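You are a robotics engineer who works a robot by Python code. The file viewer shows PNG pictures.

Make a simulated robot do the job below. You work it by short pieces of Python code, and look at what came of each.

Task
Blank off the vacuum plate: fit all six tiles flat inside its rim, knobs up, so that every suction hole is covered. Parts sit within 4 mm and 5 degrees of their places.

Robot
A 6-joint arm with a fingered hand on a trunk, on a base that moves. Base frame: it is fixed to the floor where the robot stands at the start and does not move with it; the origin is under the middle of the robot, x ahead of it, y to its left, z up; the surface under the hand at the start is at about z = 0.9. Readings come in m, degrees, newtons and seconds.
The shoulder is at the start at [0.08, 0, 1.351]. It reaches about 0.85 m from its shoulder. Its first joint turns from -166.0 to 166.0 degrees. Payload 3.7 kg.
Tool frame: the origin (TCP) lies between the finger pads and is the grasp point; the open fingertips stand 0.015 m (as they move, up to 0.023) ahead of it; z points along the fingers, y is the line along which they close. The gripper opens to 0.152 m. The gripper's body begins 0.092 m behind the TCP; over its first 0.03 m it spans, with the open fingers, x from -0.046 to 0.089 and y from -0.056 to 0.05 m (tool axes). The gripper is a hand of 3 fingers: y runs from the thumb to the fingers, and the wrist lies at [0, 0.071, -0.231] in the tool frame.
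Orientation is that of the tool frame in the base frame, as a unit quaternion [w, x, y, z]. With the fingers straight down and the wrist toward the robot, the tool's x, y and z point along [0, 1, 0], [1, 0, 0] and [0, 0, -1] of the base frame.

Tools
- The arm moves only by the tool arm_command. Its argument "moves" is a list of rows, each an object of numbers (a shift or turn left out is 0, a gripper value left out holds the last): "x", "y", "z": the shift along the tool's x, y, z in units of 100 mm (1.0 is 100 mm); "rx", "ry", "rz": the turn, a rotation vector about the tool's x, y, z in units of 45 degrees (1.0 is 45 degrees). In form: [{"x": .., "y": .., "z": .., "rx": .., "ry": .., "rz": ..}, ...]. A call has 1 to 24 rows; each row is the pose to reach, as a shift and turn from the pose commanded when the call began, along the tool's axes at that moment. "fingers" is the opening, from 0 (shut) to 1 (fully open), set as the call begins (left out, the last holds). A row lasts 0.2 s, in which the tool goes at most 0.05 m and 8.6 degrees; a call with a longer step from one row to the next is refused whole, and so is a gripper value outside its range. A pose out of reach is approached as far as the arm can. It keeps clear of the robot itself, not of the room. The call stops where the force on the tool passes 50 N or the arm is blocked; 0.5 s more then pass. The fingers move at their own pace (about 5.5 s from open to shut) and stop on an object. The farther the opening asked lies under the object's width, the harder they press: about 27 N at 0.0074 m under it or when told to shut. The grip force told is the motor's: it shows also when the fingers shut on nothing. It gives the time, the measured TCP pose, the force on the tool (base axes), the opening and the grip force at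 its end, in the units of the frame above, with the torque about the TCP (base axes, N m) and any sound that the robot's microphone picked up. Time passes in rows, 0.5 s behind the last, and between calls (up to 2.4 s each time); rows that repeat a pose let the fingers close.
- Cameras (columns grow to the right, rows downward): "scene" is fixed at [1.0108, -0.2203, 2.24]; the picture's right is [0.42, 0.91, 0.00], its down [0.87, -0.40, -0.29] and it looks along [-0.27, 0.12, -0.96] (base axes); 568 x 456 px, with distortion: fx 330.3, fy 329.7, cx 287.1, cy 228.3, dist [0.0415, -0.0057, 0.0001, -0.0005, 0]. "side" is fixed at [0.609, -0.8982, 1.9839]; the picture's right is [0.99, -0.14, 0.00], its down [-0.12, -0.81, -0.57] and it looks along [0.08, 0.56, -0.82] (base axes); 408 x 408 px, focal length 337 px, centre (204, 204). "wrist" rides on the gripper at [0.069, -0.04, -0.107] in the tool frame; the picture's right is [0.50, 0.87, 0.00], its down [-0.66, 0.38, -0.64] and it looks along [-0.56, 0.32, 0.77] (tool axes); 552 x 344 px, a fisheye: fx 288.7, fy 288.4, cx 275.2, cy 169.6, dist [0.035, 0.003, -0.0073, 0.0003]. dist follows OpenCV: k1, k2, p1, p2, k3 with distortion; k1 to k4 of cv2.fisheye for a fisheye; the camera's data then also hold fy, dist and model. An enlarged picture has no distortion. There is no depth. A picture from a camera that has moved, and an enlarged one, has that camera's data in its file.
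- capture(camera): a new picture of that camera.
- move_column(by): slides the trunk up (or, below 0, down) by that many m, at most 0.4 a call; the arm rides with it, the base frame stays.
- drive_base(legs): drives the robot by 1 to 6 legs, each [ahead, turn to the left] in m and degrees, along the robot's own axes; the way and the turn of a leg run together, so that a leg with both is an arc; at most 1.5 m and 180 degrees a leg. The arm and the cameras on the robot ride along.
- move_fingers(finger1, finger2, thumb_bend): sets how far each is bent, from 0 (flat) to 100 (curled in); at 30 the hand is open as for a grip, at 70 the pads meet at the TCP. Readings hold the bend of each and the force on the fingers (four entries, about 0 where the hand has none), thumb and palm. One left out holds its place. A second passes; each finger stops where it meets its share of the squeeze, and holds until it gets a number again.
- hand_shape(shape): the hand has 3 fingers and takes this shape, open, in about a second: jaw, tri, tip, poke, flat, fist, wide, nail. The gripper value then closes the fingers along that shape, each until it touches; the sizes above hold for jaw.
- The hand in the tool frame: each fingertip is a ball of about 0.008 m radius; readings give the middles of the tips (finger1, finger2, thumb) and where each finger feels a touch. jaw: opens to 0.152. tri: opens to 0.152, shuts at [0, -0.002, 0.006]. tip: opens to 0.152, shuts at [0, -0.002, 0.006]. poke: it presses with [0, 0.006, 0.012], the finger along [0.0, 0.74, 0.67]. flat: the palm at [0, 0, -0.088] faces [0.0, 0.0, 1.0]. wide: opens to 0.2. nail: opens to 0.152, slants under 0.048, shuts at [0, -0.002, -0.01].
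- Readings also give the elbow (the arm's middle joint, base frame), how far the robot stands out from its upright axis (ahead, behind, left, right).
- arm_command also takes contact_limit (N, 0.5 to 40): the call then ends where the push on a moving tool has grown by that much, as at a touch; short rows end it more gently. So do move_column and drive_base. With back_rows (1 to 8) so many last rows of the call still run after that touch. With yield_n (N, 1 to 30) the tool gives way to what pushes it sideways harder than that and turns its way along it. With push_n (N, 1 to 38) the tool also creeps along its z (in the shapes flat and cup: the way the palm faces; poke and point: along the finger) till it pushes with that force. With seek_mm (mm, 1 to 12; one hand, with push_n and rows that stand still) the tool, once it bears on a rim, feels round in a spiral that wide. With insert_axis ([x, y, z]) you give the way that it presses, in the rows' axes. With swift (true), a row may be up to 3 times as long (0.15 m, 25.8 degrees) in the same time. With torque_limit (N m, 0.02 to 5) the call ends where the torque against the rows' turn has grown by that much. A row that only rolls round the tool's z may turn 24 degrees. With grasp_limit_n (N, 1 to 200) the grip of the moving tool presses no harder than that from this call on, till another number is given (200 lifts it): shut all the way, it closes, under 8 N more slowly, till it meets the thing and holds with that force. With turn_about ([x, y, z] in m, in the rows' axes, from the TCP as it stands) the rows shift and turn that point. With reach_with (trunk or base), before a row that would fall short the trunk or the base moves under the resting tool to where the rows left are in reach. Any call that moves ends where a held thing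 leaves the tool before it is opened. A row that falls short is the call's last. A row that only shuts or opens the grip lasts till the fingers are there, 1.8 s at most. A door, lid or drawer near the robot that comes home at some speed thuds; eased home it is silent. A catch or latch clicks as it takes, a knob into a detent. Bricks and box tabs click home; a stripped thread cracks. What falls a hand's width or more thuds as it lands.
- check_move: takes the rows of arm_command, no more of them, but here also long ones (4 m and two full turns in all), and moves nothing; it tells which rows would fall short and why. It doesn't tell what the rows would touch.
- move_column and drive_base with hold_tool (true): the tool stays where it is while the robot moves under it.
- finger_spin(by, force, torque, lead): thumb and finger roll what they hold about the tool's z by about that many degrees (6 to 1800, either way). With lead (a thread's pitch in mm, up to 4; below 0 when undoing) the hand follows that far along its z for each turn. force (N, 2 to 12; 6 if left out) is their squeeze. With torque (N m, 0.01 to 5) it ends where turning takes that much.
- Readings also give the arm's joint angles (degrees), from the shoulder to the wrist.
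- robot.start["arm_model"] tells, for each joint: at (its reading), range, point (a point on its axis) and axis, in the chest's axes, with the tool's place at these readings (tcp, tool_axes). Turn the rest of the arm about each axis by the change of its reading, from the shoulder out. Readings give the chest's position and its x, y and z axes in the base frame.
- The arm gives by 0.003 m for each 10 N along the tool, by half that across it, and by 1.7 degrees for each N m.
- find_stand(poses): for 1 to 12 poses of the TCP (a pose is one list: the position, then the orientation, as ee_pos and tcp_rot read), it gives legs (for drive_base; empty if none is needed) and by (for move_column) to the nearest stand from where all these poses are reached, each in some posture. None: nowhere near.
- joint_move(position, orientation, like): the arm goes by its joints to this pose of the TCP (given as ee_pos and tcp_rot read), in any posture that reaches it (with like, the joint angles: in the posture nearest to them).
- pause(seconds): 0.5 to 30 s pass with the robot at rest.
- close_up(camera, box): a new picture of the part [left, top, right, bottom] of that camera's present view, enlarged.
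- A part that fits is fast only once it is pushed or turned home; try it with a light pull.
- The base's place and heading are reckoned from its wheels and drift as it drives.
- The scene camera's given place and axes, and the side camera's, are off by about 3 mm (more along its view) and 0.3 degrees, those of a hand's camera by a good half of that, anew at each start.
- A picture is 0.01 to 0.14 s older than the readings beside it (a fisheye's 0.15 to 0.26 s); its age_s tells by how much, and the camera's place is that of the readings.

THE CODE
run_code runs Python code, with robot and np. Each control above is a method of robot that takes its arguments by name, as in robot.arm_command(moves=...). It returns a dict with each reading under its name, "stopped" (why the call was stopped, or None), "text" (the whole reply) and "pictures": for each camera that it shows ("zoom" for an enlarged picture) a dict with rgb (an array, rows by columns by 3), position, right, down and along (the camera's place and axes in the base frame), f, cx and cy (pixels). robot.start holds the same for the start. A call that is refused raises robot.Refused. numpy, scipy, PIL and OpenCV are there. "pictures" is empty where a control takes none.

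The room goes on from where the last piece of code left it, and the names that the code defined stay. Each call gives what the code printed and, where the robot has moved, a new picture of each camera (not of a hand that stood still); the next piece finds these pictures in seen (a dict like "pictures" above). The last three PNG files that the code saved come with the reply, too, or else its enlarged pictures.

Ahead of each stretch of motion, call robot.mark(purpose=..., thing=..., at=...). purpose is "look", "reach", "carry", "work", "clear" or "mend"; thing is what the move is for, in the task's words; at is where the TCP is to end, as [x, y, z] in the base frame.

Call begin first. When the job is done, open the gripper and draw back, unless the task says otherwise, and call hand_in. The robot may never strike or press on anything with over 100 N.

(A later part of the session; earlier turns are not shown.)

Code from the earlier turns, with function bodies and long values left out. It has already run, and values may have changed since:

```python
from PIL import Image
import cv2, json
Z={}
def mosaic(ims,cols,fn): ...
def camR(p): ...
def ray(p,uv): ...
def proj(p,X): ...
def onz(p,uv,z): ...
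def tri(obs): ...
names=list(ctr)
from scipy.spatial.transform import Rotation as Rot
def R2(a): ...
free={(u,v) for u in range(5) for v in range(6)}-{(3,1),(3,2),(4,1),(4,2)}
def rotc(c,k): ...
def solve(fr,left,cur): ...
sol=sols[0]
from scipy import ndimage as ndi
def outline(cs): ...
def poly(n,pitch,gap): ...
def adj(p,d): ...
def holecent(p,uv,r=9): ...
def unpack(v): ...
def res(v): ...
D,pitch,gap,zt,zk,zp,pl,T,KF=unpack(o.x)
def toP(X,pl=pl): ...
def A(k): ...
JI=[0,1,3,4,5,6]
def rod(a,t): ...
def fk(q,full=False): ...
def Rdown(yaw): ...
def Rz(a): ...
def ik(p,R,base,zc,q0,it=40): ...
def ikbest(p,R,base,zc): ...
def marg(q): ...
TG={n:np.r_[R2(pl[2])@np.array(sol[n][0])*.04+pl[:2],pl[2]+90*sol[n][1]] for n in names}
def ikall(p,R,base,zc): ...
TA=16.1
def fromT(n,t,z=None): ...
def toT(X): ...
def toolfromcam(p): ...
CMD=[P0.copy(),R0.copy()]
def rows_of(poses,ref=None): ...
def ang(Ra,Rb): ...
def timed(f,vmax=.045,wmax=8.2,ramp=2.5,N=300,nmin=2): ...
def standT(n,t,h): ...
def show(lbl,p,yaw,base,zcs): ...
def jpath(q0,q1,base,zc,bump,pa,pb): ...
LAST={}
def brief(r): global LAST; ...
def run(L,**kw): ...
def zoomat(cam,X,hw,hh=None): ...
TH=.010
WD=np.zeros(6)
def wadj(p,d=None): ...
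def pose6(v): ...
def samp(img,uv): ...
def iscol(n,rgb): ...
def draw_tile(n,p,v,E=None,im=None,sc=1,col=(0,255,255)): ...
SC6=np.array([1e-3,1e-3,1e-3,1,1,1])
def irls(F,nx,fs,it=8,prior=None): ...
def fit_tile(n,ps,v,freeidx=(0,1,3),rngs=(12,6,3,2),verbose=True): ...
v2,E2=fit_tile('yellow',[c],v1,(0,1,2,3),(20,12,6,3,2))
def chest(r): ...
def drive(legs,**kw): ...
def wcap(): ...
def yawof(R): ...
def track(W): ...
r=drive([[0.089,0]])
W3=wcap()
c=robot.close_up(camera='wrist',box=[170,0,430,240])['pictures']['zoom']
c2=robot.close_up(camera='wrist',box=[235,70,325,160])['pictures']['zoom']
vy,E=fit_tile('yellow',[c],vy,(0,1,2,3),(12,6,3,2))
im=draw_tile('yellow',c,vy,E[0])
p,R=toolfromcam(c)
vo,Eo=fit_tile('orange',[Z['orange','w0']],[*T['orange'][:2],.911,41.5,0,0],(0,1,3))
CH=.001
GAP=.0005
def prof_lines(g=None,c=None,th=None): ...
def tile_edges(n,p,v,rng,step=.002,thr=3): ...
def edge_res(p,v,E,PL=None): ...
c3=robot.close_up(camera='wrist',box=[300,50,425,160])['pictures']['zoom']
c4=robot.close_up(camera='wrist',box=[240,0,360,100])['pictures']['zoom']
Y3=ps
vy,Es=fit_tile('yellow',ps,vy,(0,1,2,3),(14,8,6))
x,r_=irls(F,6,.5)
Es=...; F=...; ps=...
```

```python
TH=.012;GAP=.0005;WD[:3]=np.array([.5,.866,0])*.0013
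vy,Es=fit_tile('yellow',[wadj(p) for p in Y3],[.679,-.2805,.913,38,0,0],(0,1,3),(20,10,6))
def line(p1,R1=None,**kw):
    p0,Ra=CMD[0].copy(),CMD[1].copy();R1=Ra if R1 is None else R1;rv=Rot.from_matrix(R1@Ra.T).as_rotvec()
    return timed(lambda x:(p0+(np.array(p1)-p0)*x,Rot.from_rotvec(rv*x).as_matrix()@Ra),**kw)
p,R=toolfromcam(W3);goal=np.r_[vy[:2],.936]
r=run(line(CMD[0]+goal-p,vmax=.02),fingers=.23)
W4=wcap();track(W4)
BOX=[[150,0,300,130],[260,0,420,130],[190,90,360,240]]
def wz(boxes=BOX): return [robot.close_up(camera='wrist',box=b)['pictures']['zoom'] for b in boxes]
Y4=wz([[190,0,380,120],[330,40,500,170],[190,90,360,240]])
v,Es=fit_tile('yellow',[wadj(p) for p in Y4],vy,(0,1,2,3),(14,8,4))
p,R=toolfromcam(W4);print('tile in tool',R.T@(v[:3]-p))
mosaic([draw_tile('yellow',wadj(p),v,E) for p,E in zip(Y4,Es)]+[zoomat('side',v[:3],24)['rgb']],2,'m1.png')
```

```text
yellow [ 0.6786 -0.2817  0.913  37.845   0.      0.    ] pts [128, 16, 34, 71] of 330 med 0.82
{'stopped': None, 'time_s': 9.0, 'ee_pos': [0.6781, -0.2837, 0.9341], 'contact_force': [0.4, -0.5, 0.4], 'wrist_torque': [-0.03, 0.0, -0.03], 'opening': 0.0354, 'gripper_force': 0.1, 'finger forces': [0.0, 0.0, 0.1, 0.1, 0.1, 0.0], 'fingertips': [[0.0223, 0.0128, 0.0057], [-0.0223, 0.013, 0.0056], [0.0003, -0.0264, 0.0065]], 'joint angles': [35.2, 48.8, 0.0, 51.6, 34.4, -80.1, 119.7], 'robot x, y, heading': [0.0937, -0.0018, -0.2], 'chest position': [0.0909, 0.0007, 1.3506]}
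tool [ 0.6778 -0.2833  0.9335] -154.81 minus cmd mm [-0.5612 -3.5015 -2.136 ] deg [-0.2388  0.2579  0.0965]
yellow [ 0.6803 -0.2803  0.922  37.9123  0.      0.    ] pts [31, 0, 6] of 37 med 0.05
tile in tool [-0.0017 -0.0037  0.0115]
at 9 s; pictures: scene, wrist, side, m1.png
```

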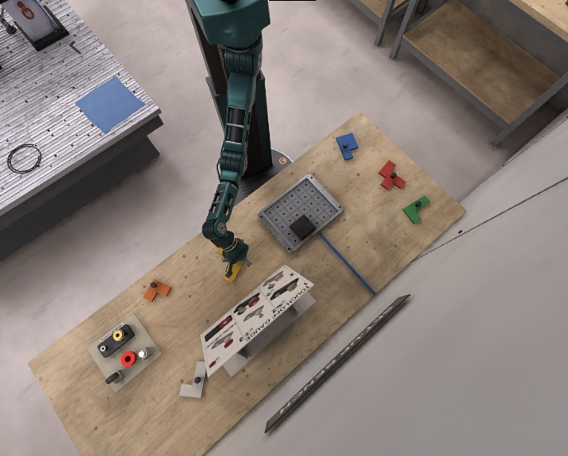

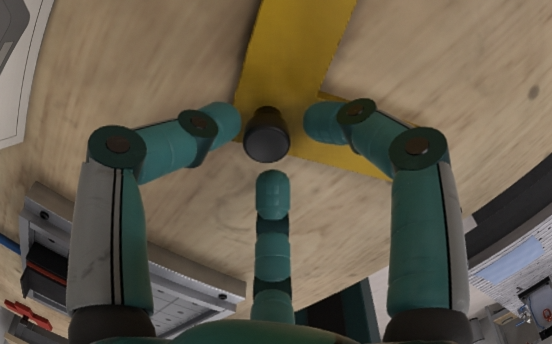

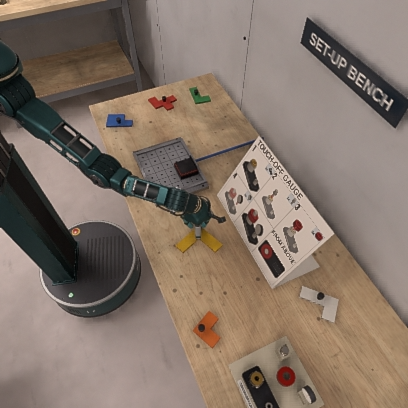

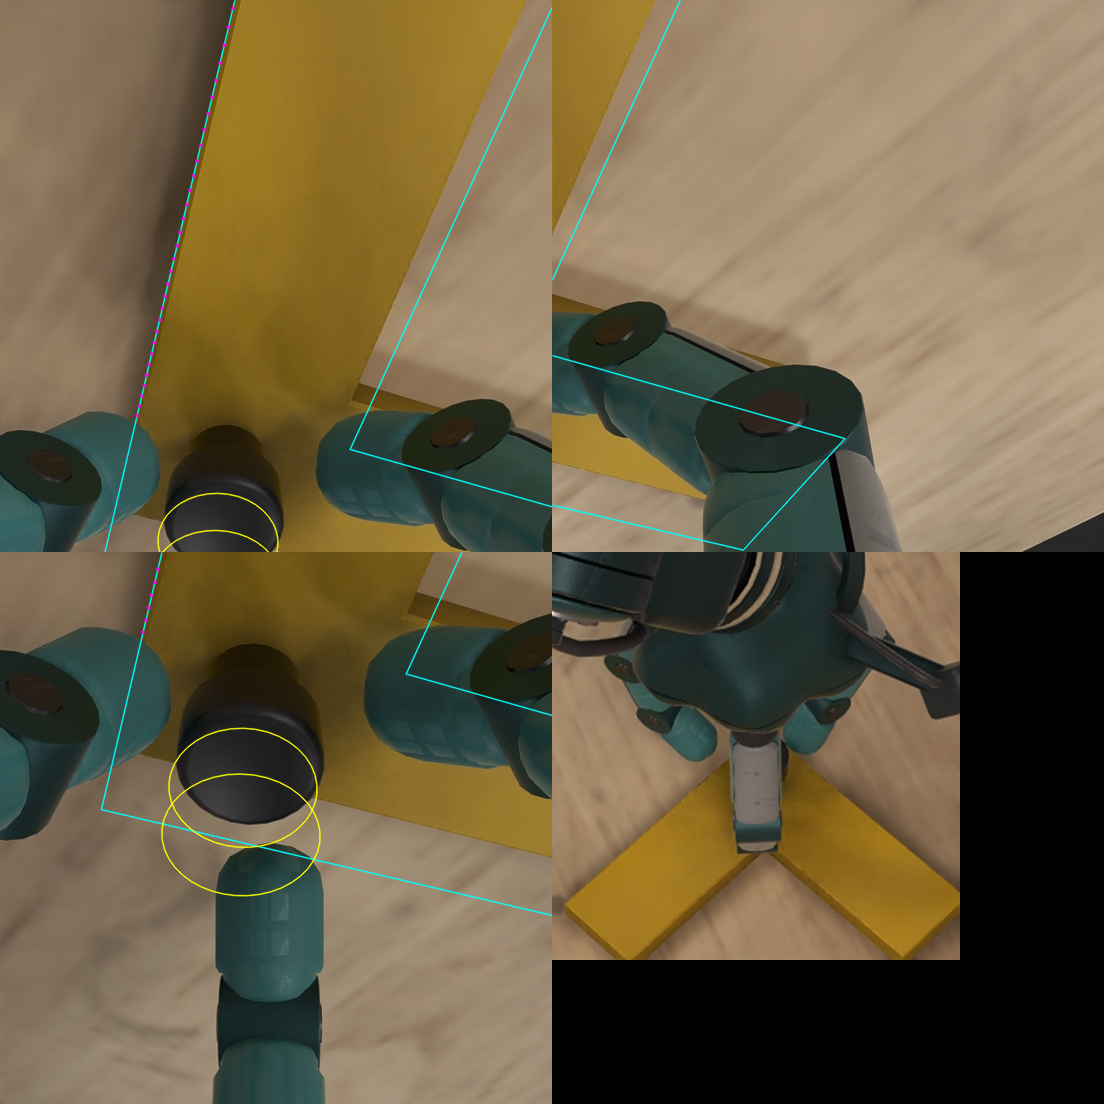

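```python
def wstill(N=14,verbose=False):
    prev=wcap();k=0
    for i in range(N):
        W=wcap()
        a=cv2.GaussianBlur(W['rgb'].astype(np.float32),(0,0),1);b=cv2.GaussianBlur(prev['rgb'].astype(np.float32),(0,0),1)
        d=np.percentile(np.abs(a/a.mean()-b/b.mean())*100,99.5);dp=np.linalg.norm(W['position']-prev['position'])
        if verbose:print(round(float(d),1),round(dp*1e3,2),W['age_s'],end=' | ')
        prev=W;k=k+1 if dp<1.5e-4 and d<5 else 0
        if k>=3:break
    return W
W4=wstill(verbose=True);track(W4)
Y4=wz([[190,0,380,120],[330,40,500,170],[190,90,360,240]])
v,Es=fit_tile('yellow',[wadj(W4)],vy,(0,1,3),(8,4,2))
v,Es=fit_tile('yellow',[wadj(p) for p in Y4],v,(0,1,3),(14,8,4))
v_,Es=fit_tile('yellow',[wadj(p) for p in Y4],v,(0,1,2,3),(14,8,4))
p,R=toolfromcam(W4);print('tile in tool',R.T@(v[:3]-p),R.T@(v_[:3]-p))
mosaic([draw_tile('yellow',wadj(p),v_,E) for p,E in zip(Y4,Es)]+[zoomat('scene',v[:3],24)['rgb']],2,'m1.png')
```

```text
1.5 0.0 0.244 | 1.2 0.0 0.244 | 1.2 0.0 0.244 | tool [ 0.6778 -0.2833  0.9335] -154.81 minus cmd mm [-0.5612 -3.5015 -2.136 ] deg [-0.2388  0.2579  0.0965]
yellow [ 0.6838 -0.2846  0.913  38.5566  0.      0.    ] pts [71] of 87 med 0.52
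yellow [ 0.6833 -0.2842  0.913  38.4532  0.      0.    ] pts [28, 30, 8] of 169 med 1.51
yellow [ 0.6828 -0.2835  0.9105 37.8356  0.      0.    ] pts [76, 53, 46] of 178 med 0.22
tile in tool [ 0.0031 -0.0047  0.0205] [ 0.0022 -0.0046  0.0229]
at 9 s; pictures: m1.png
```

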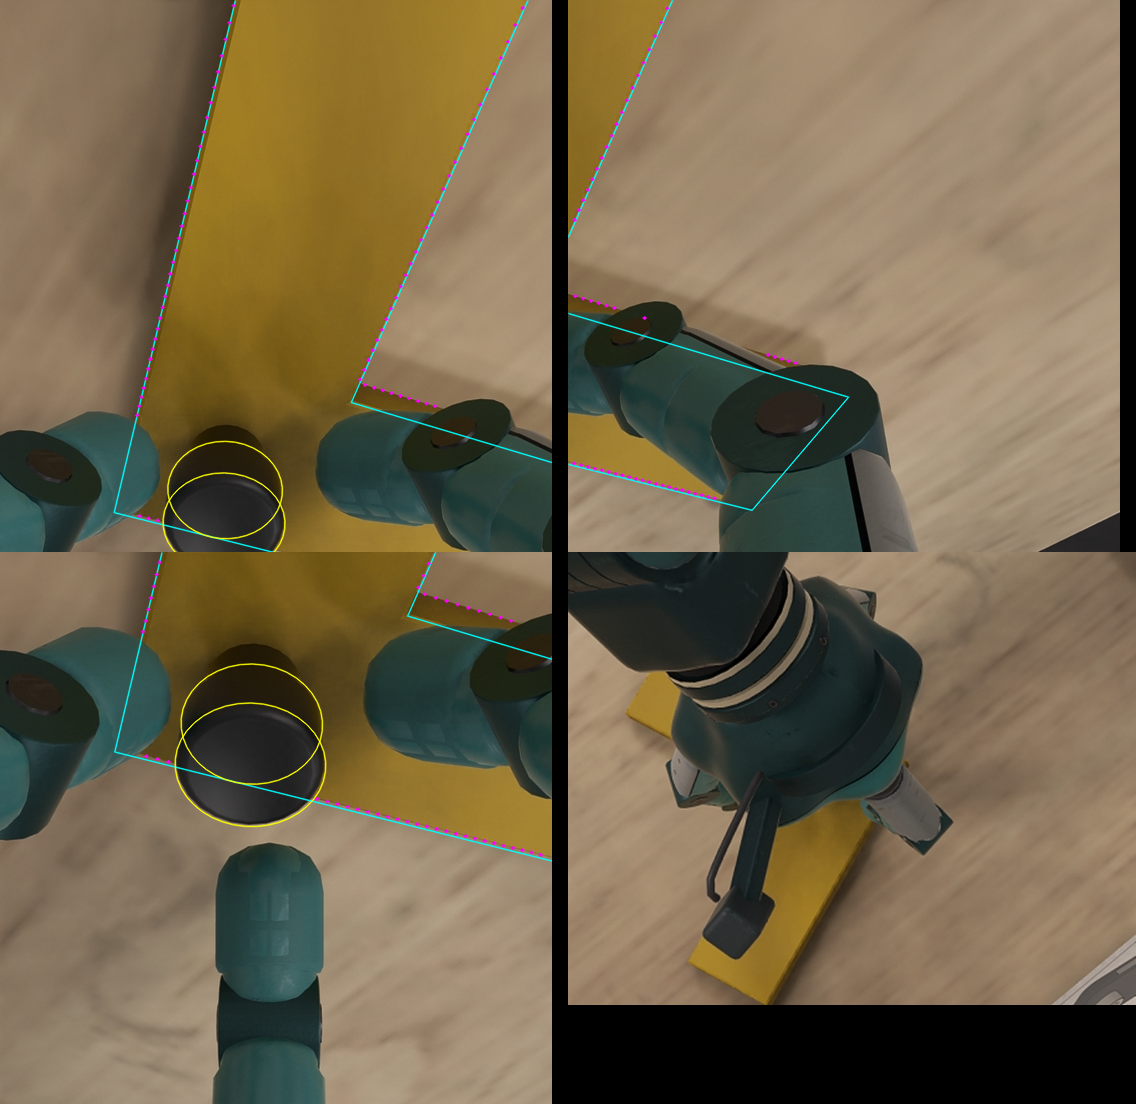

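```python
d=np.r_[v_[:2]-p[:2],.001];pg=CMD[0]+d
r=run([(pg,CMD[1])]*4,fingers=0.0);print(r['text'])
def intool(W,v):
    p,R=toolfromcam(W);t,Rt=pose6(v);return R.T@(t-p),R.T@Rt
def rep(W,v):
    t,Rt=intool(W,v);print('in tool mm',np.round(t*1e3,1),'up axis deg',np.round(np.degrees(Rt[:2,2]),2),'rel yaw',round((v[3]-yawof(toolfromcam(W)[1]))%360,2))
W5=wcap();track(W5)
Y5=wz([[190,0,380,120],[330,40,500,170],[190,90,360,240]])
p,R=toolfromcam(W5)
v,Es=fit_tile('yellow',[wadj(W5)],[*p[:2],p[2]-.023,38,0,0],(0,1,2,3),(8,4,2))
v5,Es=fit_tile('yellow',[wadj(p) for p in Y5],v,(0,1,2,3),(14,8,4));rep(W5,v5)
v_,Es=fit_tile('yellow',[wadj(p) for p in Y5],v5,range(6),(4,3));rep(W5,v_)
mosaic([draw_tile('yellow',wadj(p),v5,E) for p,E in zip(Y5,Es)]+[zoomat('side',v[:3],24)['rgb']],2,'m1.png')
```

```text
{'stopped': None, 'time_s': 10.4, 'ee_pos': [0.6839, -0.2811, 0.935], 'contact_force': [0.0, -0.2, -0.2], 'wrist_torque': [-0.02, 0.03, -0.01], 'opening': 0.0169, 'gripper_force': 26.9, 'finger forces': [25.8, 25.0, 0.0, 0.0, 23.7, 0.1], 'fingertips': [[0.0137, 0.0079, 0.006], [-0.0126, 0.0085, 0.006], [-0.0001, -0.015, 0.0046]], 'joint angles': [34.9, 49.8, 0.0, 49.7, 34.4, -79.2, 119.5], 'robot x, y, heading': [0.0937, -0.0018, -0.2], 'chest position': [0.091, 0.0005, 1.3506]}
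time_s: 10.4
ee_pos: [0.6839, -0.2811, 0.935]
tcp_rot: [0.002, 0.844, -0.536, -0.002]
contact_force: [0.0, -0.2, -0.2]
mean force: [-0.14, -0.23, 0.49]
wrist_torque: [-0.02, 0.03, -0.01]
opening: 0.0169
gripper_force: 26.9
shape: jaw
bend: [66.0, 67.0, 65.0]
finger forces: [25.8, 25.0, 0.0, 0.0, 23.7, 0.1]
fingertips: [[0.0137, 0.0079, 0.006], [-0.0126, 0.0085, 0.006], [-0.0001, -0.015, 0.0046]]
touch: [[0.0097, 0.0064, 0.0065], [-0.0092, 0.0055, 0.0058], [-0.0001, -0.0099, 0.0049]]
joint angles: [34.9, 49.8, 0.0, 49.7, 34.4, -79.2, 119.5]
elbow: [0.4033, -0.1628, 1.1582]
joints allow a turn about the tool's z of: [40.0, -20.0]
trunk travel left (down, up): [-0.711, 0.129]
robot x, y, heading: [0.0937, -0.0018, -0.2]
stands out: [0.685, 0.268, 0.304, 0.372]
chest position: [0.091, 0.0005, 1.3506]
chest axes: [[1.0, 0.0017, 0.0], [-0.0017, 1.0, 0.0002], [0.0, -0.0002, 1.0]]
tool [ 0.6832 -0.2819  0.9358] -154.81 minus cmd mm [-0.1429 -1.9216 -0.7979] deg [-0.2226  0.2799  0.0978]
yellow [ 0.6823 -0.2819  0.9122 37.9624  0.      0.    ] pts [112] of 112 med 0.1
yellow [ 0.6821 -0.282   0.9126 37.9839  0.      0.    ] pts [86, 70, 45] of 201 med 0.06
in tool mm [-0.4  0.9 23.2] up axis deg [0.08 0.35] rel yaw 192.79
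yellow [ 0.6822 -0.282   0.9126 38.0132 -0.1838  0.092 ] pts [86, 70, 45] of 201 med 0.08
in tool mm [-0.4  0.9 23.3] up axis deg [-0.04  0.19] rel yaw 192.82
at 10 s; pictures: scene, wrist, side, m1.png
```

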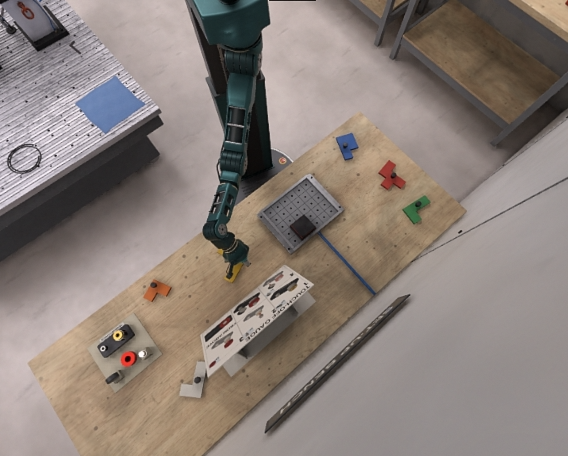

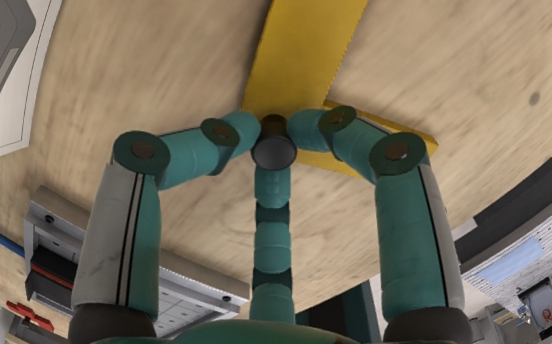

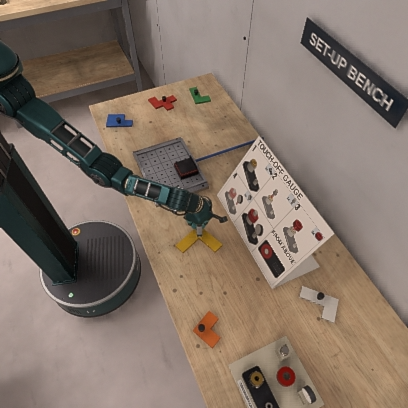

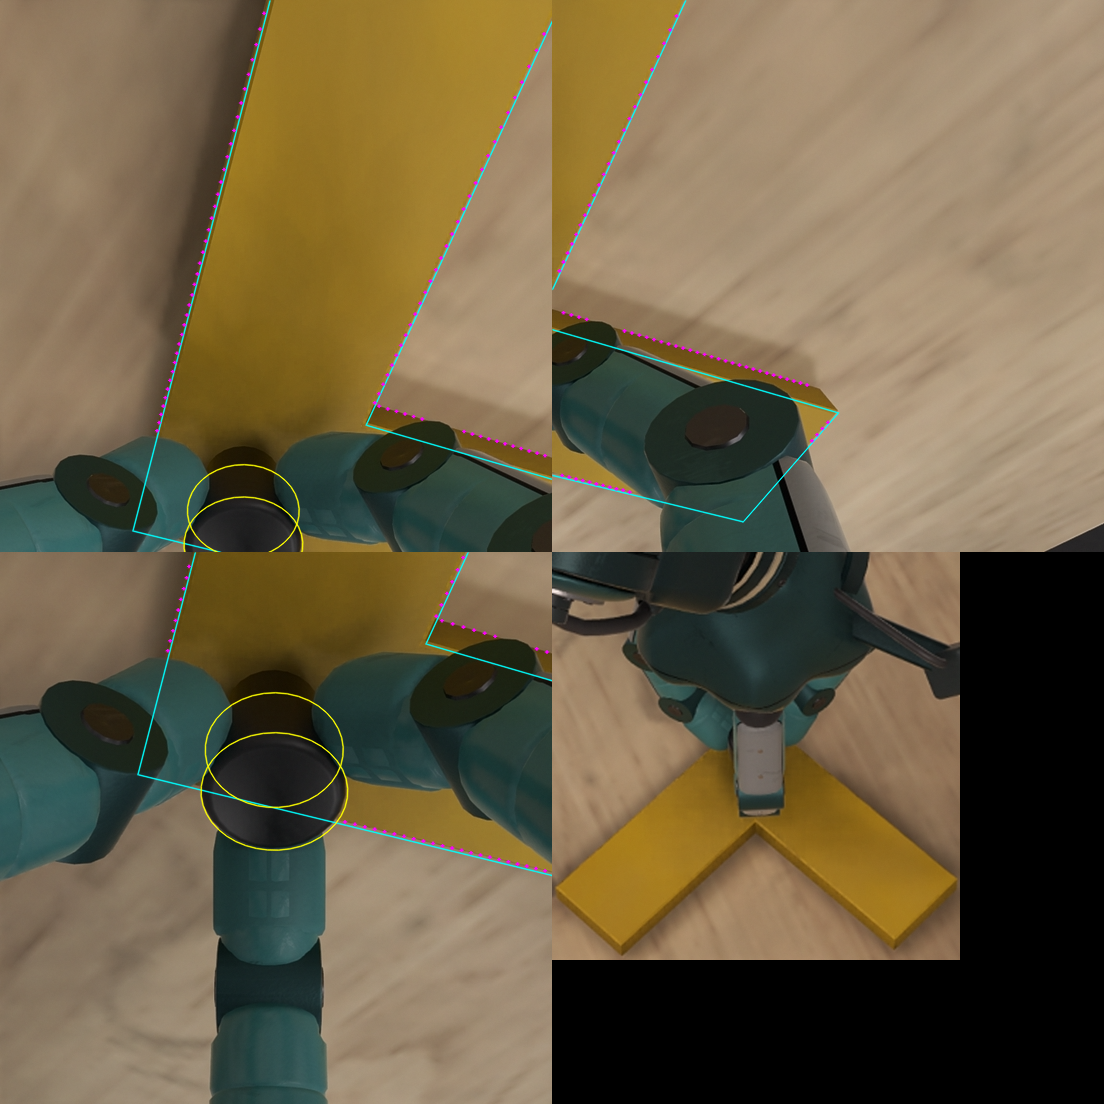

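```python
def arcpath(p1,yaw1,zc,up0=.02,up1=.0,rad0=.08,rad1=.06,via=None,R1=None):
    p0,Ra=CMD[0].copy(),CMD[1].copy();p1=np.array(p1,float);R1=Rdown(yaw1) if R1 is None else R1
    rv=Rot.from_matrix(R1@Ra.T).as_rotvec();mid=(p0[:2]+p1[:2])/2 if via is None else np.array(via)
    Lh=np.linalg.norm(p1[:2]-p0[:2]);r0=min(rad0,Lh/2)/Lh;r1=min(rad1,Lh/2)/Lh;u=np.linspace(0,1,30)[:,None]
    def bz(a,b,c): return (1-u)**2*np.array(a)+2*u*(1-u)*np.array(b)+u*u*np.array(c)
    Q=np.r_[[(0,p0[2])],bz((0,min(zc,p0[2]+up0)),(0,zc),(r0,zc)),bz((1-r1,zc),(1,zc),(1,min(zc,p1[2]+up1))),[(1,p1[2])]]
    cs=np.r_[0,np.cumsum(np.linalg.norm(np.diff(Q,axis=0)*[Lh,1],axis=1)+1e-9)];cs/=cs[-1]
    def f(x):
        h=np.interp(x,cs,Q[:,0]);z=np.interp(x,cs,Q[:,1])
        return np.r_[(1-h)**2*p0[:2]+2*h*(1-h)*mid+h*h*p1[:2],z],Rot.from_rotvec(rv*h).as_matrix()@Ra
    return f
def simulate(L,pr=True):
    c,h=chest(LAST);q=np.array(LAST['joint angles'])[JI];out=[]
    for p,R in L:
        q,e=ik(p,R,(c[0],c[1],h),c[2],q);out.append(q.copy())
        if pr or e>5e-4:print(p,round(yawof(R),1),np.round(q),round(e*1e3,1))
    return np.array(out)
def ok(L):
    t=robot.check_move(moves=rows_of(L))['text'];print(t.split('\n')[0]);assert t.startswith('every row'),t
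L=timed(arcpath([*TG['yellow'][:2],1.02],-150,1.02),vmax=.04);simulate(L);ok(L)
robot.mark(purpose='carry',thing='yellow tile',at=[*map(float,TG['yellow'][:2]),.956])
r=run(L)
W6=wcap();track(W6)
def held_guess(W,H):
    p,R=toolfromcam(W);t=p+R@H[0];Rt=R@H[1];yaw=np.degrees(np.arctan2(Rt[1,0],Rt[0,0]));rv=Rot.from_matrix(Rt@Rz(yaw).T).as_rotvec(degrees=True)
    return np.r_[t,yaw+rv[2],rv[:2]]
HY=intool(W5,v5)
Y6=wz([[190,0,380,120],[330,40,500,170],[190,90,360,240]])
v6,Es=fit_tile('yellow',[wadj(p) for p in Y6],held_guess(W6,HY),range(6),(14,8,4,3));rep(W6,v6)
mosaic([draw_tile('yellow',wadj(p),v6,E) for p,E in zip(Y6,Es)],2,'m1.png')
```

```text
[ 0.6834 -0.28    0.9442] -154.9 [ 35.  49.  52.  34. -81. 121.] 0.0
[ 0.6833 -0.2793  0.967 ] -154.9 [ 35.  50.  56.  34. -84. 124.] 0.0
[ 0.682  -0.2638  1.0008] -154.7 [ 34.  50.  65.  33. -91. 129.] 0.1
[ 0.6792 -0.2302  1.0172] -154.3 [ 31.  47.  74.  32. -95. 134.] 0.0
[ 0.676  -0.1925  1.02  ] -153.9 [ 27.  44.  81.  31. -97. 139.] 0.0
[ 0.6728 -0.1546  1.02  ] -153.4 [ 23.  41.  87.  30. -99. 143.] 0.0
[ 0.6696 -0.1168  1.02  ] -153.0 [ 19.  39.  92.  28. -99. 147.] 0.0
[ 0.6664 -0.0789  1.02  ] -152.6 [  15.   37.   96.   26. -100.  150.] 0.0
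[ 0.6632 -0.041   1.02  ] -152.1 [  10.   35.   99.   24. -100.  154.] 0.0
[ 0.6601 -0.0032  1.02  ] -151.7 [   5.   34.  102.   21. -100.  157.] 0.0
[0.6569 0.0347 1.02  ] -151.2 [  0.  34. 103.  18. -99. 160.] 0.0
[0.6537 0.0726 1.02  ] -150.8 [ -5.  33. 103.  15. -99. 163.] 0.0
[0.6505 0.1104 1.02  ] -150.4 [-10.  34. 103.  13. -98. 166.] 0.0
[0.6486 0.1332 1.02  ] -150.1 [-13.  34. 102.  11. -97. 168.] 0.0
[0.6479 0.1407 1.02  ] -150.0 [-14.  34. 101.  10. -97. 169.] 0.1
every row is in reach
{'stopped': None, 'time_s': 13.9, 'ee_pos': [0.6471, 0.1396, 1.0199], 'contact_force': [0.9, -1.0, -1.3], 'wrist_torque': [0.06, 0.0, 0.01], 'opening': 0.0166, 'gripper_force': 27.4, 'finger forces': [25.7, 24.7, 0.1, 0.0, 24.2, 0.1], 'fingertips': [[0.0137, 0.0079, 0.006], [-0.0126, 0.0085, 0.006], [-0.0001, -0.015, 0.0046]], 'joint angles': [-13.8, 34.2, 0.0, 101.2, 10.6, -96.5, 168.6], 'robot x, y, heading': [0.0937, -0.0018, -0.2], 'chest position': [0.0911, 0.0009, 1.3506]}
tool [0.6488 0.1404 1.02  ] -149.76 minus cmd mm [ 0.8993 -0.2989 -0.0386] deg [0.0691 0.1912 0.2441]
yellow [ 0.6484  0.1408  0.9975 43.5693  2.0049 -1.5277] pts [92, 68, 42] of 202 med 0.07
in tool mm [-0.5  0.1 22.4] up axis deg [0.81 2.46] rel yaw 193.32
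at 14 s; pictures: scene, wrist, side, m1.png
```

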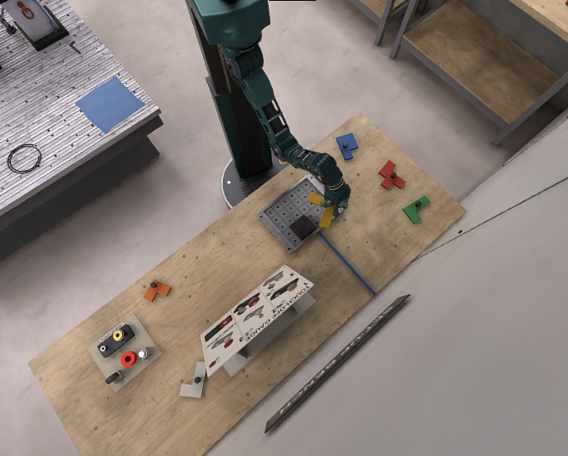

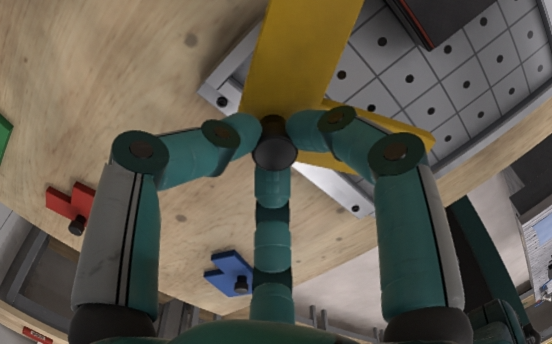

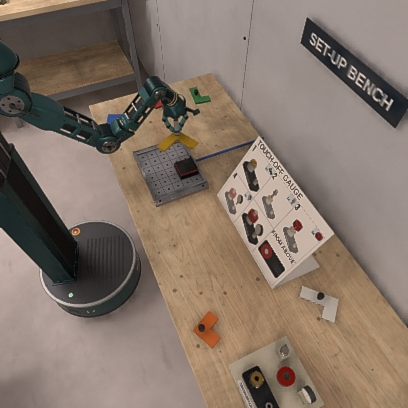

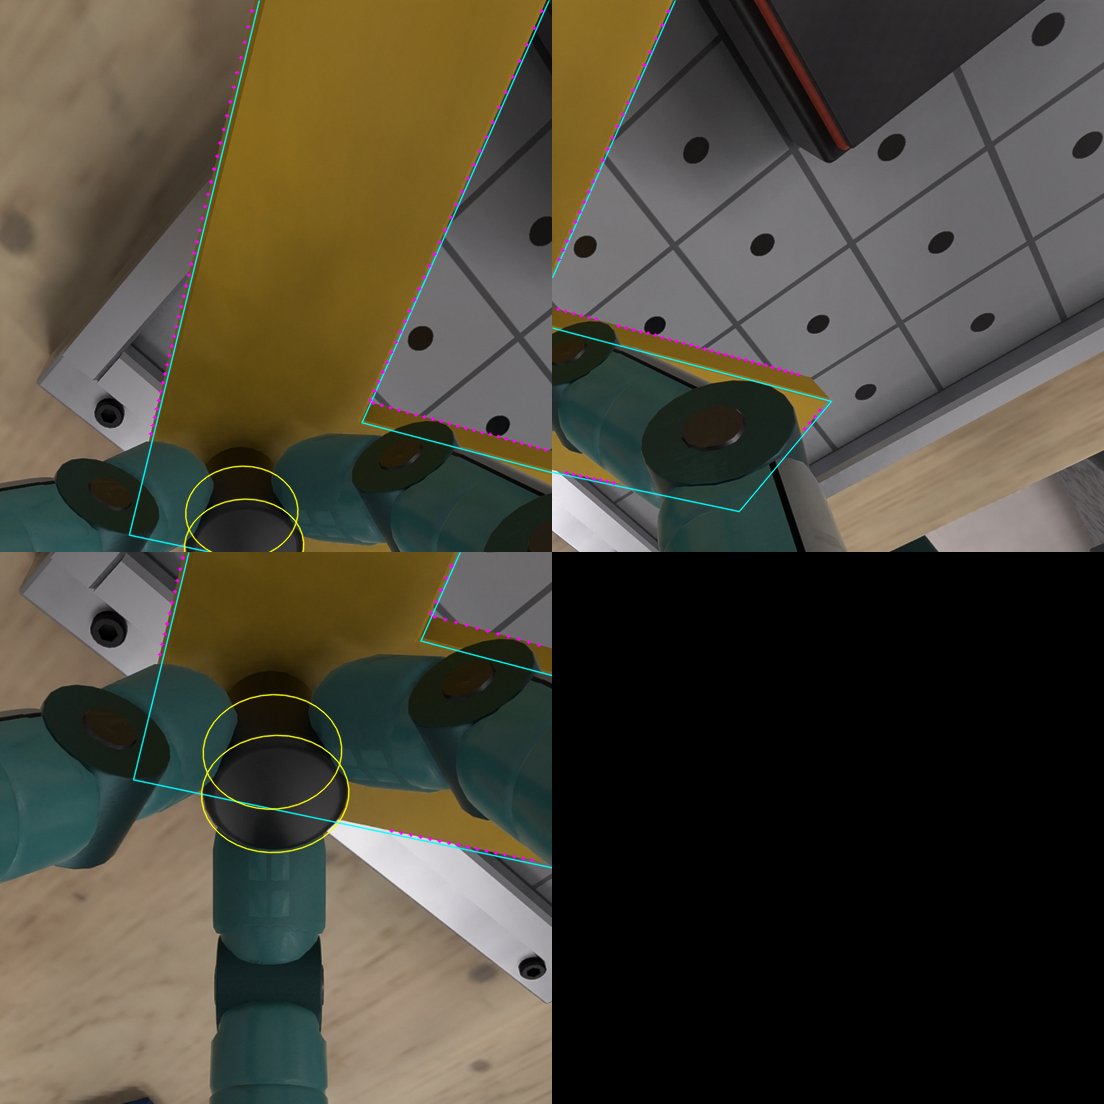

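```python
def find_holes(p,v,rad=.012,cellsok=None):
    t,R=pose6(v);g=p['rgb'].astype(float);H,W=g.shape[:2];out=[];res_=.00025;k=int(rad/res_)
    ii=np.mgrid[-k:k+1,-k:k+1].transpose(1,2,0)*res_
    for c in (cellsok or free):
        m=np.c_[(ii+np.array(c)*.04).reshape(-1,2),np.zeros((2*k+1)**2)];X=m@R.T+t
        if (X[0]-p['position'])@p['along']<.03:continue
        u0=proj(p,X[len(X)//2])[0]
        if not(8<u0[0]<W-8 and 8<u0[1]<H-8):continue
        uv=proj(p,X).reshape(2*k+1,2*k+1,2);ins=(uv[...,0]>1)&(uv[...,0]<W-2)&(uv[...,1]>1)&(uv[...,1]<H-2)
        col=samp(g,uv);a=col.mean(2);bg=np.median(a);lab,nl=ndi.label(a<.62*bg)
        for l in range(1,nl+1):
            b=lab==l;r_=np.sqrt(b.sum()/np.pi)*res_
            if not .0028<r_<.0045:continue
            ev=np.linalg.eigvalsh(np.cov(ii[b].T));ring=ndi.binary_dilation(b,iterations=5)&~ndi.binary_dilation(b,iterations=3)
            if ev[0]/ev[1]<.82 or abs(2*np.sqrt(ev.mean())/r_-1)>.03 or not ins[ring].all() or col[ring].std(0).max()>.16*bg:continue
            cc=ii[b].mean(0)+np.array(c)*.04;out.append((c,proj(p,R@np.r_[cc,0]+t)[0],r_))
    return out
def hole_res(p,v,Hs):
    if not Hs:return np.zeros(0)
    t,R=pose6(v);return (proj(p,np.array([[c[0]*.04,c[1]*.04,0] for c,_,_ in Hs])@R.T+t)-np.array([u for _,u,_ in Hs])).ravel()
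def fit_plate(ps,v,freeidx=(0,1,2,3),rad=.012,cellsok=None):
    v=np.array(v,float);fi=list(freeidx)
    for rd in(rad,.008):
        Hs=[find_holes(p,v,rd,cellsok) for p in ps]
        def F(x):
            w_=v.copy();w_[fi]+=x*SC6[fi];return np.concatenate([hole_res(p,w_,h) for p,h in zip(ps,Hs)])
        x,r=irls(F,len(fi),.5);v[fi]+=x*SC6[fi]
    print('plate',v,'holes',[len(h) for h in Hs],'rms',round(float(np.sqrt(np.mean(r**2))),2))
    return v,Hs
PL0=np.r_[pl[:2],.9206,pl[2],0,0]
P6=[wadj(p) for p in wz([[320,0,450,130],[420,0,552,160]])]
vp,Hs=fit_plate(P6,PL0);fit_plate(P6,vp,range(6));fit_plate([wadj(W6)],vp);print(PL0,np.mean([h[2] for h in Hs[0]]))
ims=[]
for n in('red','blue'):
    c=wadj(zoomat('wrist',np.r_[T[n][:2],.912],40));v,E=fit_tile(n,[c],[*T[n][:2],.912,T[n][2],0,0],(0,1,3),(20,12,6,3));print(T[n]);ims.append(draw_tile(n,c,v,E[0]))
mosaic(ims+[p['rgb'] for p in P6],2,'m1.png')
print(toT(np.array([[*T[n][:2],0] for n in names])))
```

```text
plate [ 0.5524 -0.0912  0.9213 16.0386  0.      0.    ] holes [5, 10] rms 0.12
plate [ 0.5524 -0.0912  0.9212 16.0421 -0.0068 -0.0573] holes [5, 10] rms 0.1
plate [ 0.5527 -0.0911  0.921  16.0072  0.      0.    ] holes [11] rms 0.06
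[ 0.5497 -0.0958  0.9206 16.117   0.      0.    ] 0.003655214304406304
red [ 0.615   0.4649  0.912  25.4336  0.      0.    ] pts [79] of 80 med 0.2
[ 0.6133  0.4586 25.5153]
blue [ 0.396   0.3416  0.912  -6.412   0.      0.    ] pts [128] of 129 med 0.11
[ 0.3949  0.3366 -6.3905]
[[ 0.4728  0.2139  0.    ]
 [ 0.7164  0.2706  0.    ]
 [ 0.8776  0.2546  0.    ]
 [ 0.4918 -0.4361  0.    ]
 [ 0.4422 -0.7849  0.    ]
 [ 0.8307 -0.8513  0.    ]]
at 14 s; pictures: m1.png
```

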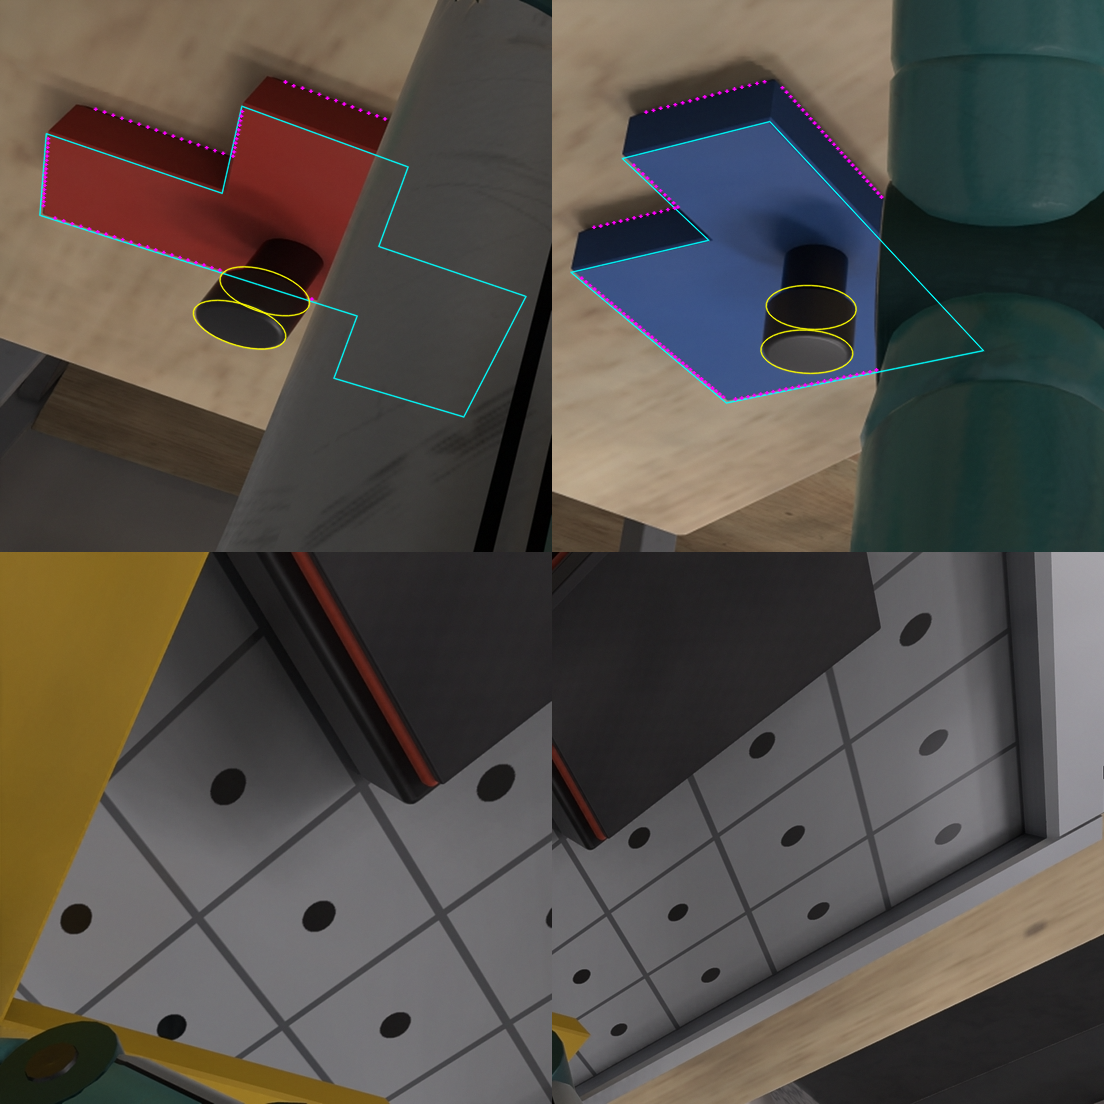

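```python
pp=np.r_[vp[:2],vp[3]]
print('floor corner',toP(onz(P6[1],[(472,282)],vp[2]),pp),'block',toP(onz(P6[0],[(357,776-552),(266,631-552)],vp[2]),pp))
for h in(.005,.006,.007,.008,.009):print(h,toP(onz(P6[1],[(494,286),(507,286)],vp[2]+h),pp)[:,1])
def baseT():
    c,h=chest(LAST);return np.r_[toT(c)[0,:2],h-TA]
def legs_to(n,t,h,back=False):
    b=baseT();d=np.array([n,t])-b[:2];a=np.degrees(np.arctan2(d[1],d[0]))+(180 if back else 0);w=lambda x:float((x+180)%360-180)
    return [[0,w(a-b[2])],[float(np.linalg.norm(d))*(-1 if back else 1),0],[0,w(h-a)]]
lg=legs_to(.133,.215,15);print(baseT(),lg)
robot.mark(purpose='carry',thing='yellow tile',at=[.650,.145,.956])
r=drive(lg,hold_tool=True);print(baseT())
W7=wcap();track(W7)
Y7=wz([[190,0,380,120],[330,40,500,170],[190,90,360,240]])
v7,Es=fit_tile('yellow',[wadj(p) for p in Y7],held_guess(W7,intool(W6,v6)),range(6),(14,8,4,3));rep(W7,v7)
P7=[wadj(p) for p in wz([[320,0,450,130],[420,0,552,160]])]
mosaic([draw_tile('yellow',wadj(p),v7,E) for p,E in zip(Y7,Es)],2,'m1.png')
vp7,Hs=fit_plate(P7,vp,rad=.018)
```

```text
floor corner [[-0.0204 -0.0197  0.9213]] block [[0.1022 0.0999 0.9213]
 [0.1393 0.1002 0.9213]]
0.005 [-0.0214 -0.0246]
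0.006 [-0.0206 -0.0238]
0.007 [-0.0198 -0.023 ]
0.008 [-0.019  -0.0222]
0.009 [-0.0182 -0.0214]
[  0.0878  -0.0244 -16.0083] [[0, 95.31096378251715], [0.24363267293635957, 0], [0, -64.30263695151038]]
{'stopped': None, 'time_s': 42.0, 'ee_pos': [0.642, 0.1709, 1.0195], 'contact_force': [0.8, 0.5, -1.5], 'wrist_torque': [0.05, 0.0, -0.03], 'opening': 0.0175, 'gripper_force': 26.9, 'finger forces': [26.4, 25.7, 0.0, 0.1, 19.0, 0.0], 'fingertips': [[0.0137, 0.0079, 0.006], [-0.0126, 0.0085, 0.006], [0.0, -0.0165, 0.0048]], 'joint angles': [50.9, 40.9, 0.0, 87.5, 30.7, -99.7, 141.4], 'robot x, y, heading': [0.0678, 0.2469, 31.8], 'chest position': [0.064, 0.2466, 1.3511]}
[ 0.1299  0.2192 15.7098]
tool [0.6421 0.17   1.0191] -147.37 minus cmd mm [-5.863  29.2566 -0.8994] deg [-0.2609  0.2379  2.6338]
yellow [ 0.6419  0.1705  0.9967 45.8158  1.3809 -0.8252] pts [91, 70, 48] of 209 med 0.07
in tool mm [-0.6 -0.2 22.4] up axis deg [0.82 1.78] rel yaw 193.18
plate [ 0.5471 -0.0796  0.9209 16.8643  0.      0.    ] holes [5, 12] rms 0.36
at 42 s; pictures: scene, wrist, side, m1.png
```

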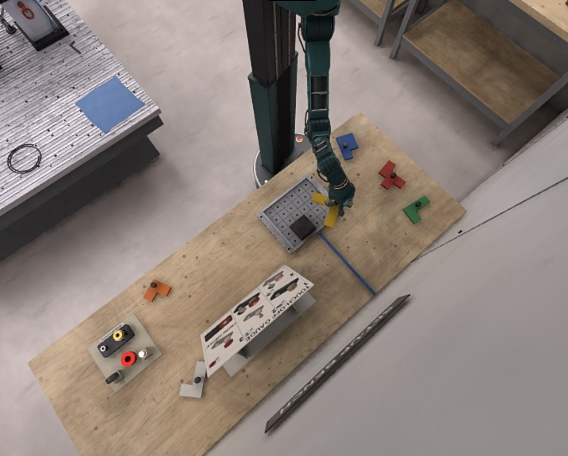

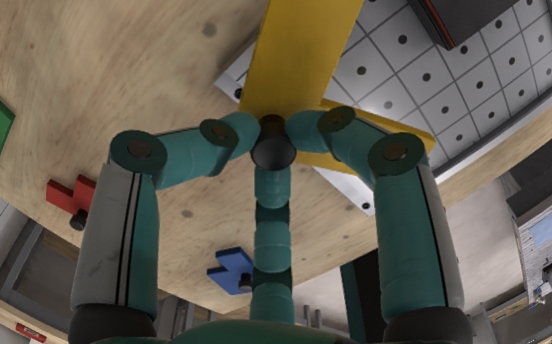

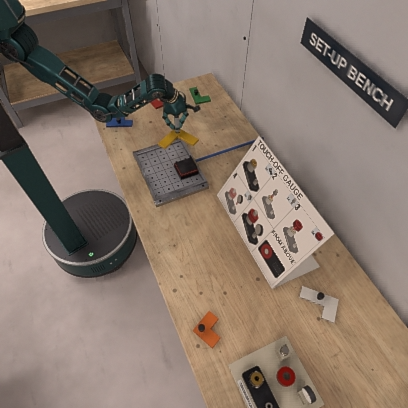

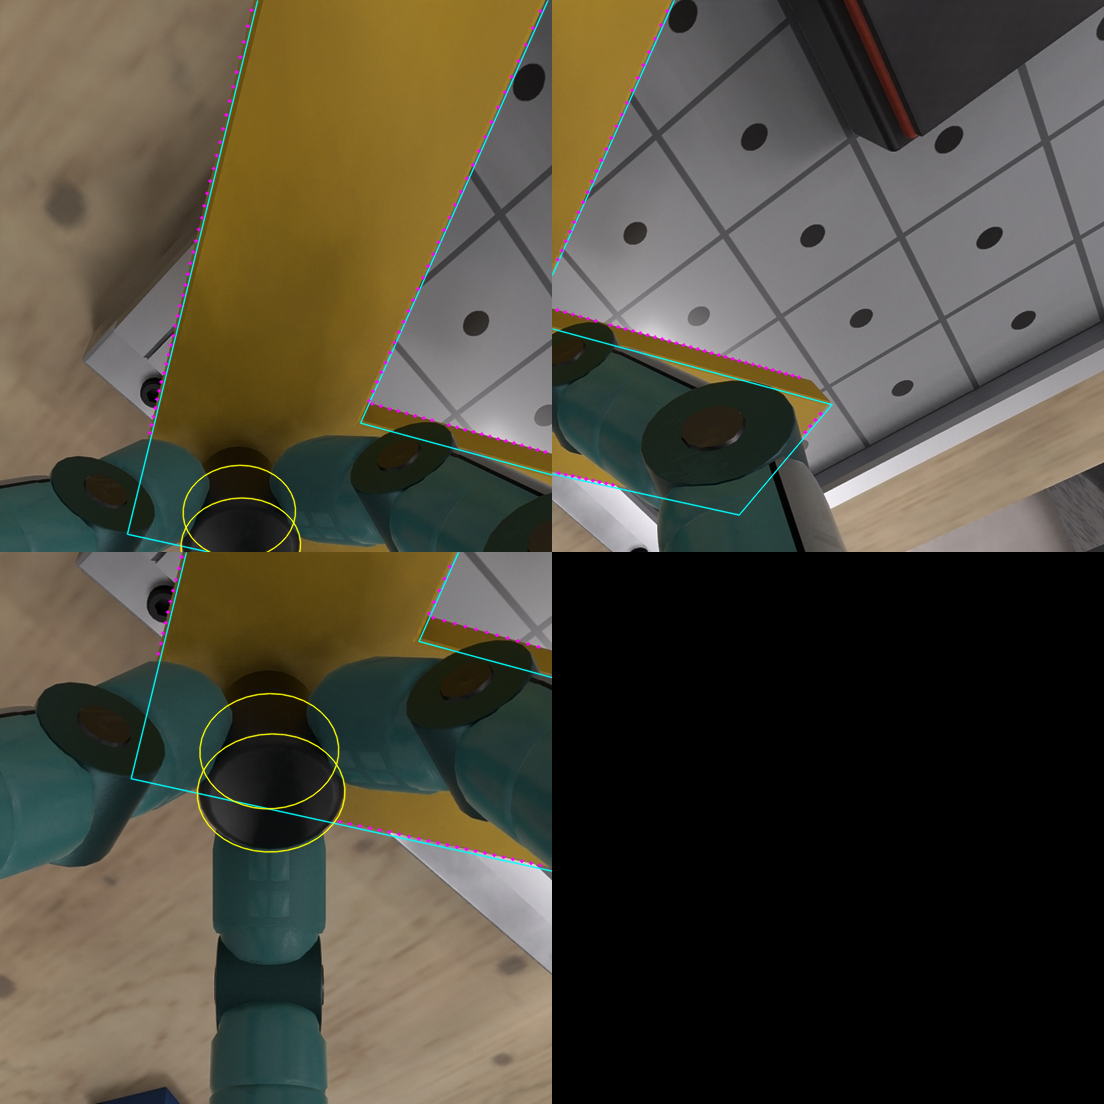

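```python
CMD[0],CMD[1]=toolfromcam(W7)
def target(n,vp,du=0,dv=0,dz=0,dyaw=0):
    t,R=pose6(vp);o,k=sol[n]
    return np.r_[t+R@[o[0]*.04+du,o[1]*.04+dv,TH+dz],vp[3]+90*k+dyaw,vp[4],vp[5]]
def tool_for(vdes,vmeas):
    td,Rd=pose6(vdes);tm,Rm=pose6(vmeas);dR=Rd@Rm.T
    return td+dR@(CMD[0]-tm),dR@CMD[1]
def relerr(n,v,vp):
    td,Rd=pose6(target(n,vp));t,R=pose6(v);_,Rp=pose6(vp)
    e=Rp.T@(t-td)*1e3;a=Rp.T@Rot.from_matrix(R@Rd.T).as_rotvec(degrees=True)
    print(n,'off its place: u,v,z mm',np.round(e,2),'rot u,v,z deg',np.round(a,2));return e,a
vp7,Hs=fit_plate(P7,vp7,range(6))
pg,Rg=tool_for(target('yellow',vp7,0,.004,.015),v7)
p0=CMD[0].copy();Ra=CMD[1].copy();rv=Rot.from_matrix(Rg@Ra.T).as_rotvec()
def sm(x): x=np.clip(x,0,1);return x*x*(3-2*x)
def f(x):
    h=1-(1-min(1,x/.8))**2;zz=x**2
    return np.r_[p0[:2]+(pg-p0)[:2]*h,p0[2]+(pg-p0)[2]*zz],Rot.from_rotvec(rv*h).as_matrix()@Ra
L=timed(f,vmax=.02,wmax=7);L+=L[-1:];simulate(L);ok(L)
r=run(L)
W8=wcap();track(W8)
Y8=wz([[190,0,380,120],[330,40,500,170],[190,90,360,240]])
v8,Es=fit_tile('yellow',[wadj(p) for p in Y8],held_guess(W8,intool(W7,v7)),range(6),(14,8,4,3));rep(W8,v8)
P8=[wadj(p) for p in wz([[320,0,450,130],[420,0,552,160]])]
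mosaic([draw_tile('yellow',wadj(p),v8,E) for p,E in zip(Y8,Es)]+[P8[1]['rgb']],2,'m1.png')
vp8,Hs=fit_plate(P8,vp7,range(6));relerr('yellow',v8,vp8)
```

```text
plate [ 0.547  -0.0797  0.921  16.9054 -0.2399 -0.21  ] holes [5, 12] rms 0.11
[0.642  0.1696 1.0191] -148.7 [ 51.  41.  87.  30. -99. 142.] 0.1
[0.6419 0.1685 1.0188] -152.8 [ 50.  40.  88.  27. -98. 145.] 0.0
[0.6417 0.1666 1.0173] -159.6 [ 50.  40.  90.  23. -96. 151.] 0.0
[0.6414 0.1647 1.0136] -166.5 [ 49.  39.  91.  18. -94. 156.] 0.0
[0.6412 0.1628 1.0046] -173.3 [ 48.  38.  91.  13. -92. 161.] 0.0
[0.6411 0.1619 0.9853] -176.3 [ 48.  36.  89.  11. -88. 163.] 0.0
[0.6411 0.1619 0.9736] -176.3 [ 48.  35.  88.  11. -86. 163.] 0.0
[0.6411 0.1619 0.9697] -176.3 [ 48.  35.  88.  11. -86. 163.] 0.0
[0.6411 0.1619 0.9697] -176.3 [ 48.  35.  88.  11. -86. 163.] 0.0
every row is in reach
{'stopped': None, 'time_s': 44.2, 'ee_pos': [0.6416, 0.1619, 0.9697], 'contact_force': [0.1, -0.1, -1.4], 'wrist_torque': [0.03, 0.01, 0.05], 'opening': 0.0176, 'gripper_force': 27.3, 'finger forces': [26.4, 25.9, 0.0, 0.0, 19.0, 0.1], 'fingertips': [[0.0137, 0.0079, 0.006], [-0.0126, 0.0085, 0.006], [0.0, -0.0165, 0.0048]], 'joint angles': [47.7, 34.6, 0.0, 88.4, 11.4, -86.1, 162.9], 'robot x, y, heading': [0.0678, 0.2469, 31.8], 'chest position': [0.064, 0.2467, 1.3511]}
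tool [0.6412 0.163  0.9717] -176.3 minus cmd mm [0.095  1.009  2.0063] deg [-0.0035  0.0585 -0.0003]
yellow [ 0.6409  0.163   0.9495 16.8773 -0.237  -0.0766] pts [91, 70, 47] of 208 med 0.06
in tool mm [-0.5 -0.3 22.2] up axis deg [0.83 1.7 ] rel yaw 193.18
plate [ 0.5467 -0.0785  0.9223 16.9562 -0.2145  0.0203] holes [2, 6] rms 0.1
yellow off its place: u,v,z mm [ 0.42  3.43 16.1 ] rot u,v,z deg [-0.05 -0.09 -0.08]
at 44 s; pictures: scene, wrist, side, m1.png
```

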